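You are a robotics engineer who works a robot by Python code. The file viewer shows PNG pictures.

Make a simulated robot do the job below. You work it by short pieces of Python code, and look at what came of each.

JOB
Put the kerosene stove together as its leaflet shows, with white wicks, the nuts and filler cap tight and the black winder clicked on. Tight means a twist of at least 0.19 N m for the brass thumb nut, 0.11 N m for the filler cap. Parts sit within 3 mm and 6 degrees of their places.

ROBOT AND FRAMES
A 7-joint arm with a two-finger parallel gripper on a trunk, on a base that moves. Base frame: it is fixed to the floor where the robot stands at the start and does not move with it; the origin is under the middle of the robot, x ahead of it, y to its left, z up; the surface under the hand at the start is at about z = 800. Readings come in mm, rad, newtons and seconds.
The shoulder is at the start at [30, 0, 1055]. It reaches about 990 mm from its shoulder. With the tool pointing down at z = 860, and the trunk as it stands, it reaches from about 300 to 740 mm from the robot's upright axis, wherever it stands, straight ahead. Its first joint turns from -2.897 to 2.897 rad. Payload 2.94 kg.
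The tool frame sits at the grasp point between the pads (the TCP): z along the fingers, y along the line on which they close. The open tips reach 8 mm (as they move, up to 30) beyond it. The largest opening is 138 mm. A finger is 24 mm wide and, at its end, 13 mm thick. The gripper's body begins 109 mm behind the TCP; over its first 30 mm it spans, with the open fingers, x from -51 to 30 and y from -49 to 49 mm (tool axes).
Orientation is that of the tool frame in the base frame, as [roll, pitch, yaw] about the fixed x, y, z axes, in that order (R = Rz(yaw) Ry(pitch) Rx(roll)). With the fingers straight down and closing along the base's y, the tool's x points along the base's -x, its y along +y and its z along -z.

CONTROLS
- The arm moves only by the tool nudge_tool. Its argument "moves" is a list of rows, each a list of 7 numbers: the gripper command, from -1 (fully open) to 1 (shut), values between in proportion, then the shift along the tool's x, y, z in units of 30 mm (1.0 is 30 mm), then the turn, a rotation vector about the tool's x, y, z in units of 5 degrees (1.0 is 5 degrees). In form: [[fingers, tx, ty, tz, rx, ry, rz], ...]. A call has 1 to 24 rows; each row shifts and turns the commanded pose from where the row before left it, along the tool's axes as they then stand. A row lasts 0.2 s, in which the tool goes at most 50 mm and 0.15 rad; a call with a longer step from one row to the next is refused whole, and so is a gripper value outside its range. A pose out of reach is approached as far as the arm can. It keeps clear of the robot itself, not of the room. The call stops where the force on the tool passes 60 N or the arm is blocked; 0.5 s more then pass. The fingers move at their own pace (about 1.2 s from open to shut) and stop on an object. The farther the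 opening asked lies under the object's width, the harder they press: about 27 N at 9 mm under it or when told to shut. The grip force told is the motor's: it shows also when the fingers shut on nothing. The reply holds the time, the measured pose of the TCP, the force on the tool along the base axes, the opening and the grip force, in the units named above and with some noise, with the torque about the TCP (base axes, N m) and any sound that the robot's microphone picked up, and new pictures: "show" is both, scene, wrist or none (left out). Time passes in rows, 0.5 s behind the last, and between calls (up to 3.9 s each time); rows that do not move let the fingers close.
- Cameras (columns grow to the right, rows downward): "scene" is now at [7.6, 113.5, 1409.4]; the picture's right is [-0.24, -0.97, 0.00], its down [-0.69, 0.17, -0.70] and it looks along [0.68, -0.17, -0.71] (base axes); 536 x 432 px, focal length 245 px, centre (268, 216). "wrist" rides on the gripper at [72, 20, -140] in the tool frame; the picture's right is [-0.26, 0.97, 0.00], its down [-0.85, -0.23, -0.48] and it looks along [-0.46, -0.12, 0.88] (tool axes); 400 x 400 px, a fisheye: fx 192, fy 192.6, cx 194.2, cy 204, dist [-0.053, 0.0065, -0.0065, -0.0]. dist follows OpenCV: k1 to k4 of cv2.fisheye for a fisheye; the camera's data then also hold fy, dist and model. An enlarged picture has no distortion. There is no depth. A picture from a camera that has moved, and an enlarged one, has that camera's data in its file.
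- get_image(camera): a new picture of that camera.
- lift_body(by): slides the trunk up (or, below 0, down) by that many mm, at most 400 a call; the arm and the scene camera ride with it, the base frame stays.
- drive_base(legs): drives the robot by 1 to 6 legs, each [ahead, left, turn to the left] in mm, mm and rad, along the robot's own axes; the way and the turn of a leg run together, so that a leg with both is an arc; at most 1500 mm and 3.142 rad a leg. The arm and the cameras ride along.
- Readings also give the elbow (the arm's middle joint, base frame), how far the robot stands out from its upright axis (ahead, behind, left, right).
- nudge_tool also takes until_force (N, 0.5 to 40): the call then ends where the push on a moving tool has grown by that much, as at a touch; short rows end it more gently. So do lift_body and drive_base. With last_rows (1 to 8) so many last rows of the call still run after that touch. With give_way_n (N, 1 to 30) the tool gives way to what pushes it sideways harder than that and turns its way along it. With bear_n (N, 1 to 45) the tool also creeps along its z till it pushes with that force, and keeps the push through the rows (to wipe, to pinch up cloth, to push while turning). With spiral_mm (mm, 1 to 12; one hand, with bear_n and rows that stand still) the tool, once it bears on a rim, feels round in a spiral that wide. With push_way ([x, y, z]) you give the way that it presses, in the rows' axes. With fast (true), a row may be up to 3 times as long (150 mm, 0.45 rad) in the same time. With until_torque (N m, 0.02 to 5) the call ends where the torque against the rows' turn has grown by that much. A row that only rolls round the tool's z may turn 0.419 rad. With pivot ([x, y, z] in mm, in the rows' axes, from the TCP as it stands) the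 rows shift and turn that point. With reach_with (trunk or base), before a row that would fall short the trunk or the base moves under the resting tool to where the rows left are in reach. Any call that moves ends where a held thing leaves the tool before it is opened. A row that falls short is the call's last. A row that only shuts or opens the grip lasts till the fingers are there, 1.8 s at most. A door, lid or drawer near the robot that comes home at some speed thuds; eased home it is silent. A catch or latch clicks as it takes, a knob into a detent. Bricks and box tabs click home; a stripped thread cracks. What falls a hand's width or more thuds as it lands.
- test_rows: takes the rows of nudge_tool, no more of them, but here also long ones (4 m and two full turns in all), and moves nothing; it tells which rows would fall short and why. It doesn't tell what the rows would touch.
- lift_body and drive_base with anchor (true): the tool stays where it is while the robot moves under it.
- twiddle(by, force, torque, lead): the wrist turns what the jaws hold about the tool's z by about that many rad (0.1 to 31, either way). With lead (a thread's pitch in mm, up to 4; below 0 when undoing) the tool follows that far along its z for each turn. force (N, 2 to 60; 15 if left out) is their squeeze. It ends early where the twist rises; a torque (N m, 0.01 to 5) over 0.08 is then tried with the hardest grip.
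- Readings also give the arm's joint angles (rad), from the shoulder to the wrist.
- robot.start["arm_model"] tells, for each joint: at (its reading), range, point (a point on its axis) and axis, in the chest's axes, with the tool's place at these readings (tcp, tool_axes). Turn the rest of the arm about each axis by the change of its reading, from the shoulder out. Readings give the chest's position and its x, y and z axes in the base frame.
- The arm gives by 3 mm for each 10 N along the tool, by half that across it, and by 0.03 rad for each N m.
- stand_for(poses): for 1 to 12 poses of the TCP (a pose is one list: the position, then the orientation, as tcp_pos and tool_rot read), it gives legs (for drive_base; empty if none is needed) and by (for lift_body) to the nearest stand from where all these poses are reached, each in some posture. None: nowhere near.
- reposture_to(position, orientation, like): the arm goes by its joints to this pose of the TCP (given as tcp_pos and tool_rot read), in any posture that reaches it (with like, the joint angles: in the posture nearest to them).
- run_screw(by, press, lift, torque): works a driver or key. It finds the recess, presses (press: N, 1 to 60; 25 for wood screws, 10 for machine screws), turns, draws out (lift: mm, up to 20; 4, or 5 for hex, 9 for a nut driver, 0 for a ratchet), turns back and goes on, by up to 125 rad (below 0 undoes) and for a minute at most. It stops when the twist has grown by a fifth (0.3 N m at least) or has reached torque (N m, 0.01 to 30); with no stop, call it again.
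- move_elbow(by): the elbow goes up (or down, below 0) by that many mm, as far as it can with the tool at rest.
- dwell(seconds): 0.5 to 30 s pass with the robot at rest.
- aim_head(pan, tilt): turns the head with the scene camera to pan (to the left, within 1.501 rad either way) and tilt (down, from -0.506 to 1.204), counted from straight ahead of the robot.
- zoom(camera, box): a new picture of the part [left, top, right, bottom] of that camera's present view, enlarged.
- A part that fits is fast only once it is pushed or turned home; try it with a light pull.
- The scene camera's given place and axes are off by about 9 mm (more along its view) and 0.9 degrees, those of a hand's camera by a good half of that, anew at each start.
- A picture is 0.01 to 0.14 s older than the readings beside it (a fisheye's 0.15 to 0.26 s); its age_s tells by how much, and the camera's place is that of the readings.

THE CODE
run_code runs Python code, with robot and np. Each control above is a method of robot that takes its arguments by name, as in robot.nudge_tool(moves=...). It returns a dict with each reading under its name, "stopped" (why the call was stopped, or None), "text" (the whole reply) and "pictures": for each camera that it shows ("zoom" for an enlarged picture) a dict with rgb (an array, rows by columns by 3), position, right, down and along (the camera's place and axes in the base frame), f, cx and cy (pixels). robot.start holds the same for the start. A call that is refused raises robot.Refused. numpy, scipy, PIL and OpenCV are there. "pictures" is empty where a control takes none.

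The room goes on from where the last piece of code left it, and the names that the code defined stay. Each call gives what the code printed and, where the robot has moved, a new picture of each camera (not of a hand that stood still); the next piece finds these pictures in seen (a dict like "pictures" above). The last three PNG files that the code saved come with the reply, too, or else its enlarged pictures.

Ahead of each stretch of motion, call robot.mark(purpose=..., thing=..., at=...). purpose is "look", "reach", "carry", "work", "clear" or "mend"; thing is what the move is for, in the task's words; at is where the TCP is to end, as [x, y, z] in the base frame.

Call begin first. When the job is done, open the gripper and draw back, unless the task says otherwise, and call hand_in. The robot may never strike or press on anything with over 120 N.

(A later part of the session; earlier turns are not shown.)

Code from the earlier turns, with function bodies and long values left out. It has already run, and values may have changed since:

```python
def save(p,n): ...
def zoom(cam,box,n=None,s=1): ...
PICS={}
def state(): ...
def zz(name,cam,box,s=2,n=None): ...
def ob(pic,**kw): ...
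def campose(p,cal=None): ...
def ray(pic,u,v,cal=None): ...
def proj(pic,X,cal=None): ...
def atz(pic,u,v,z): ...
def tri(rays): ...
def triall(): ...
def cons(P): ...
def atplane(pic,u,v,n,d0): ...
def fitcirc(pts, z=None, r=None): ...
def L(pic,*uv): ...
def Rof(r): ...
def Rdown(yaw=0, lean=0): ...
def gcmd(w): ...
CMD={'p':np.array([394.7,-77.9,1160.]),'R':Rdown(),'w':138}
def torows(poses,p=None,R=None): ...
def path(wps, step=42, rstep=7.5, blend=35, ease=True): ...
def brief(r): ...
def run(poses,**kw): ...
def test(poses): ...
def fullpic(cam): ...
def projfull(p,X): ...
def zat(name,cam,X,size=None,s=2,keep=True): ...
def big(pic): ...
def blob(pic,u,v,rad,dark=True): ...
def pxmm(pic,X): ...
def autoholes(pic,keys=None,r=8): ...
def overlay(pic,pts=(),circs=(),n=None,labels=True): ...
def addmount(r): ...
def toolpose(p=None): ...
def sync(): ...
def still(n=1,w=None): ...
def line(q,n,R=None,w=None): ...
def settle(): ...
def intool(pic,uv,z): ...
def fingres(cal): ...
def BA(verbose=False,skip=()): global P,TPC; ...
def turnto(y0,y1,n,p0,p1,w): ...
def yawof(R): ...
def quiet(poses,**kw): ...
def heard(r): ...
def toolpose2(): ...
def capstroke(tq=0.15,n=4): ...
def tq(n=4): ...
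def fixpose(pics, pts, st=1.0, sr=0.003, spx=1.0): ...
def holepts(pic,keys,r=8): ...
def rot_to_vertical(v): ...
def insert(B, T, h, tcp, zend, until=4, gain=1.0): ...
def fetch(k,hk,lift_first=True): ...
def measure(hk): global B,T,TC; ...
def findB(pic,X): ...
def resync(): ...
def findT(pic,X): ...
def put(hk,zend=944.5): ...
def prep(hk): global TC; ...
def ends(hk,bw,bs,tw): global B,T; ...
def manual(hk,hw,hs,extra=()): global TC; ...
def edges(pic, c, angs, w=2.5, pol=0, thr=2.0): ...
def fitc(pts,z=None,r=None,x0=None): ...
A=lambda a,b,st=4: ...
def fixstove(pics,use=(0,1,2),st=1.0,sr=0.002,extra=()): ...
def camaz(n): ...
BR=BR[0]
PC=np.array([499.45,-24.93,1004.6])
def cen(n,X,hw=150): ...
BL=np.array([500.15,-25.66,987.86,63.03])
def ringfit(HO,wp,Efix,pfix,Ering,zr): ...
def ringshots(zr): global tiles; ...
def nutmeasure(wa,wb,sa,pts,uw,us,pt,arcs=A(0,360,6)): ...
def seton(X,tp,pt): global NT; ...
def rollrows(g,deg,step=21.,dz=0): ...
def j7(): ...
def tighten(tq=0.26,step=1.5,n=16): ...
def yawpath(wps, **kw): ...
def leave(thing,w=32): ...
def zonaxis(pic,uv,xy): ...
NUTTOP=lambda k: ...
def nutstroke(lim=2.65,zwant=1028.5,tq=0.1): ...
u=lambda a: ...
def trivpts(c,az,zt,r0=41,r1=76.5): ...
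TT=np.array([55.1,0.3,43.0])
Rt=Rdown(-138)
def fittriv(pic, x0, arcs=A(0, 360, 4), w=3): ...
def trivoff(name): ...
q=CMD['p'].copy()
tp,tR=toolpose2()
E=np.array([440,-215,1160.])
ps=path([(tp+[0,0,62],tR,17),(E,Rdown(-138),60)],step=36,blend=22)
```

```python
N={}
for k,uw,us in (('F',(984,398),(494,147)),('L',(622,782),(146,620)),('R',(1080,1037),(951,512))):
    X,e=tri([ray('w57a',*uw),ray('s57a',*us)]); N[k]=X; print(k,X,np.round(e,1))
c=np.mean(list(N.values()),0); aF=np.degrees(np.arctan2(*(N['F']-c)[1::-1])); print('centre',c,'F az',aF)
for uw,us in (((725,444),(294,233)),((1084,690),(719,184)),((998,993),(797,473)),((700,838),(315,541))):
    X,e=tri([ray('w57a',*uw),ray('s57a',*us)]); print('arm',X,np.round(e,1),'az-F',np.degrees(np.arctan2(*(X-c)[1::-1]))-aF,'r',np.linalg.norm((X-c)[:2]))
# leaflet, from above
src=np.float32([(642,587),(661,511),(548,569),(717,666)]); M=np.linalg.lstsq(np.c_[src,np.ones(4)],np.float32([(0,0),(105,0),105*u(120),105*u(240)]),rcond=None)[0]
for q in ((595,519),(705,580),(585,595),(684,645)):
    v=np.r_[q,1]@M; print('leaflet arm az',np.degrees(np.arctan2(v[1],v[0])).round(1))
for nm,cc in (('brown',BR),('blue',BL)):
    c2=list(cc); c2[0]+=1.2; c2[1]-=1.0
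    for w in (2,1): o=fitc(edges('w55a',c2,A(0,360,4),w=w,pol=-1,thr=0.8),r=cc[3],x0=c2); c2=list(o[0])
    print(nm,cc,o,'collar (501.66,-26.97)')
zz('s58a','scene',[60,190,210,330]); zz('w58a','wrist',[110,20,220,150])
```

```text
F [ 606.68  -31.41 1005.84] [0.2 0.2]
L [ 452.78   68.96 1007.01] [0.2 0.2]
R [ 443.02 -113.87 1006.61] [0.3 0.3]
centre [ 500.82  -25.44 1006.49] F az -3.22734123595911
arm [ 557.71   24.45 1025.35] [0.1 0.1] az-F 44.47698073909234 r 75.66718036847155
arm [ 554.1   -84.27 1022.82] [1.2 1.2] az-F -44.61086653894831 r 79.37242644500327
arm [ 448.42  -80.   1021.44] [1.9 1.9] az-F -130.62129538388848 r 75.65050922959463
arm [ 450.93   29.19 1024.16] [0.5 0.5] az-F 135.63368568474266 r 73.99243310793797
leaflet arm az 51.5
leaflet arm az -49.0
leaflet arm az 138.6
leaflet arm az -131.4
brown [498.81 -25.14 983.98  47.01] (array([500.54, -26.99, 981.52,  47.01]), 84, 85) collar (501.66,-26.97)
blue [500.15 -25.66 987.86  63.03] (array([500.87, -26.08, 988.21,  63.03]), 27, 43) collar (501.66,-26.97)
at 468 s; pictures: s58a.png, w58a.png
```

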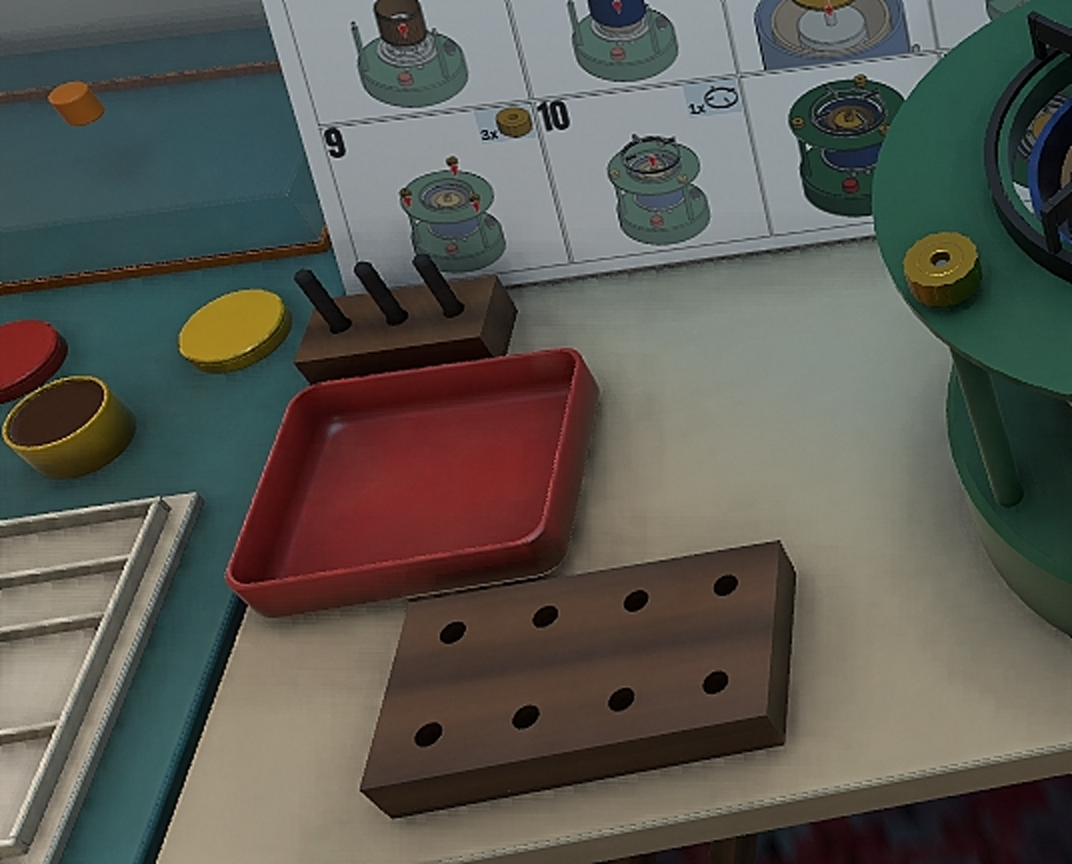

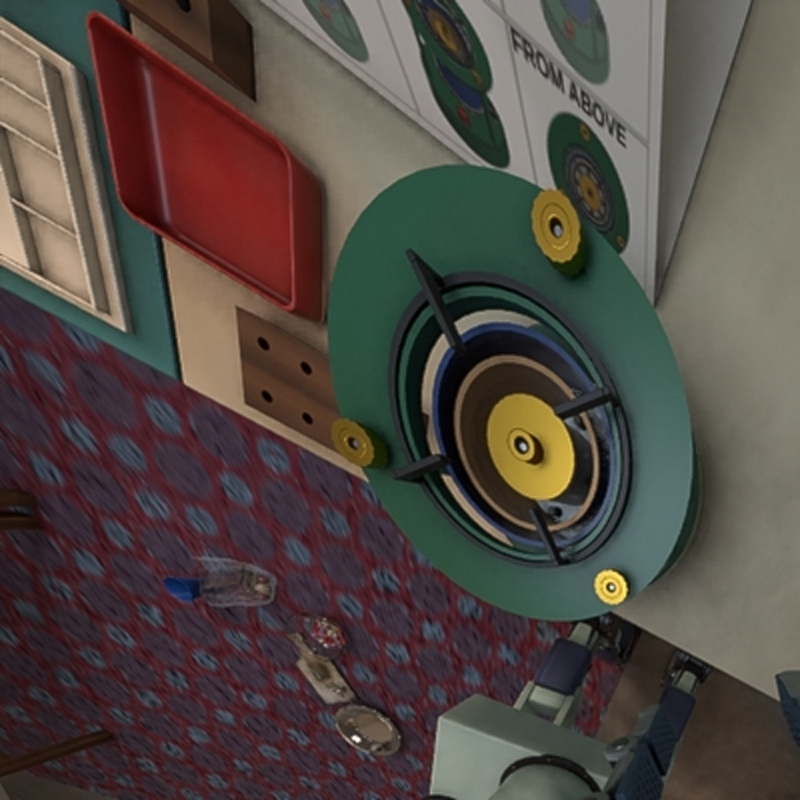

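Request:
hand_in()

```text
Handed in.
```

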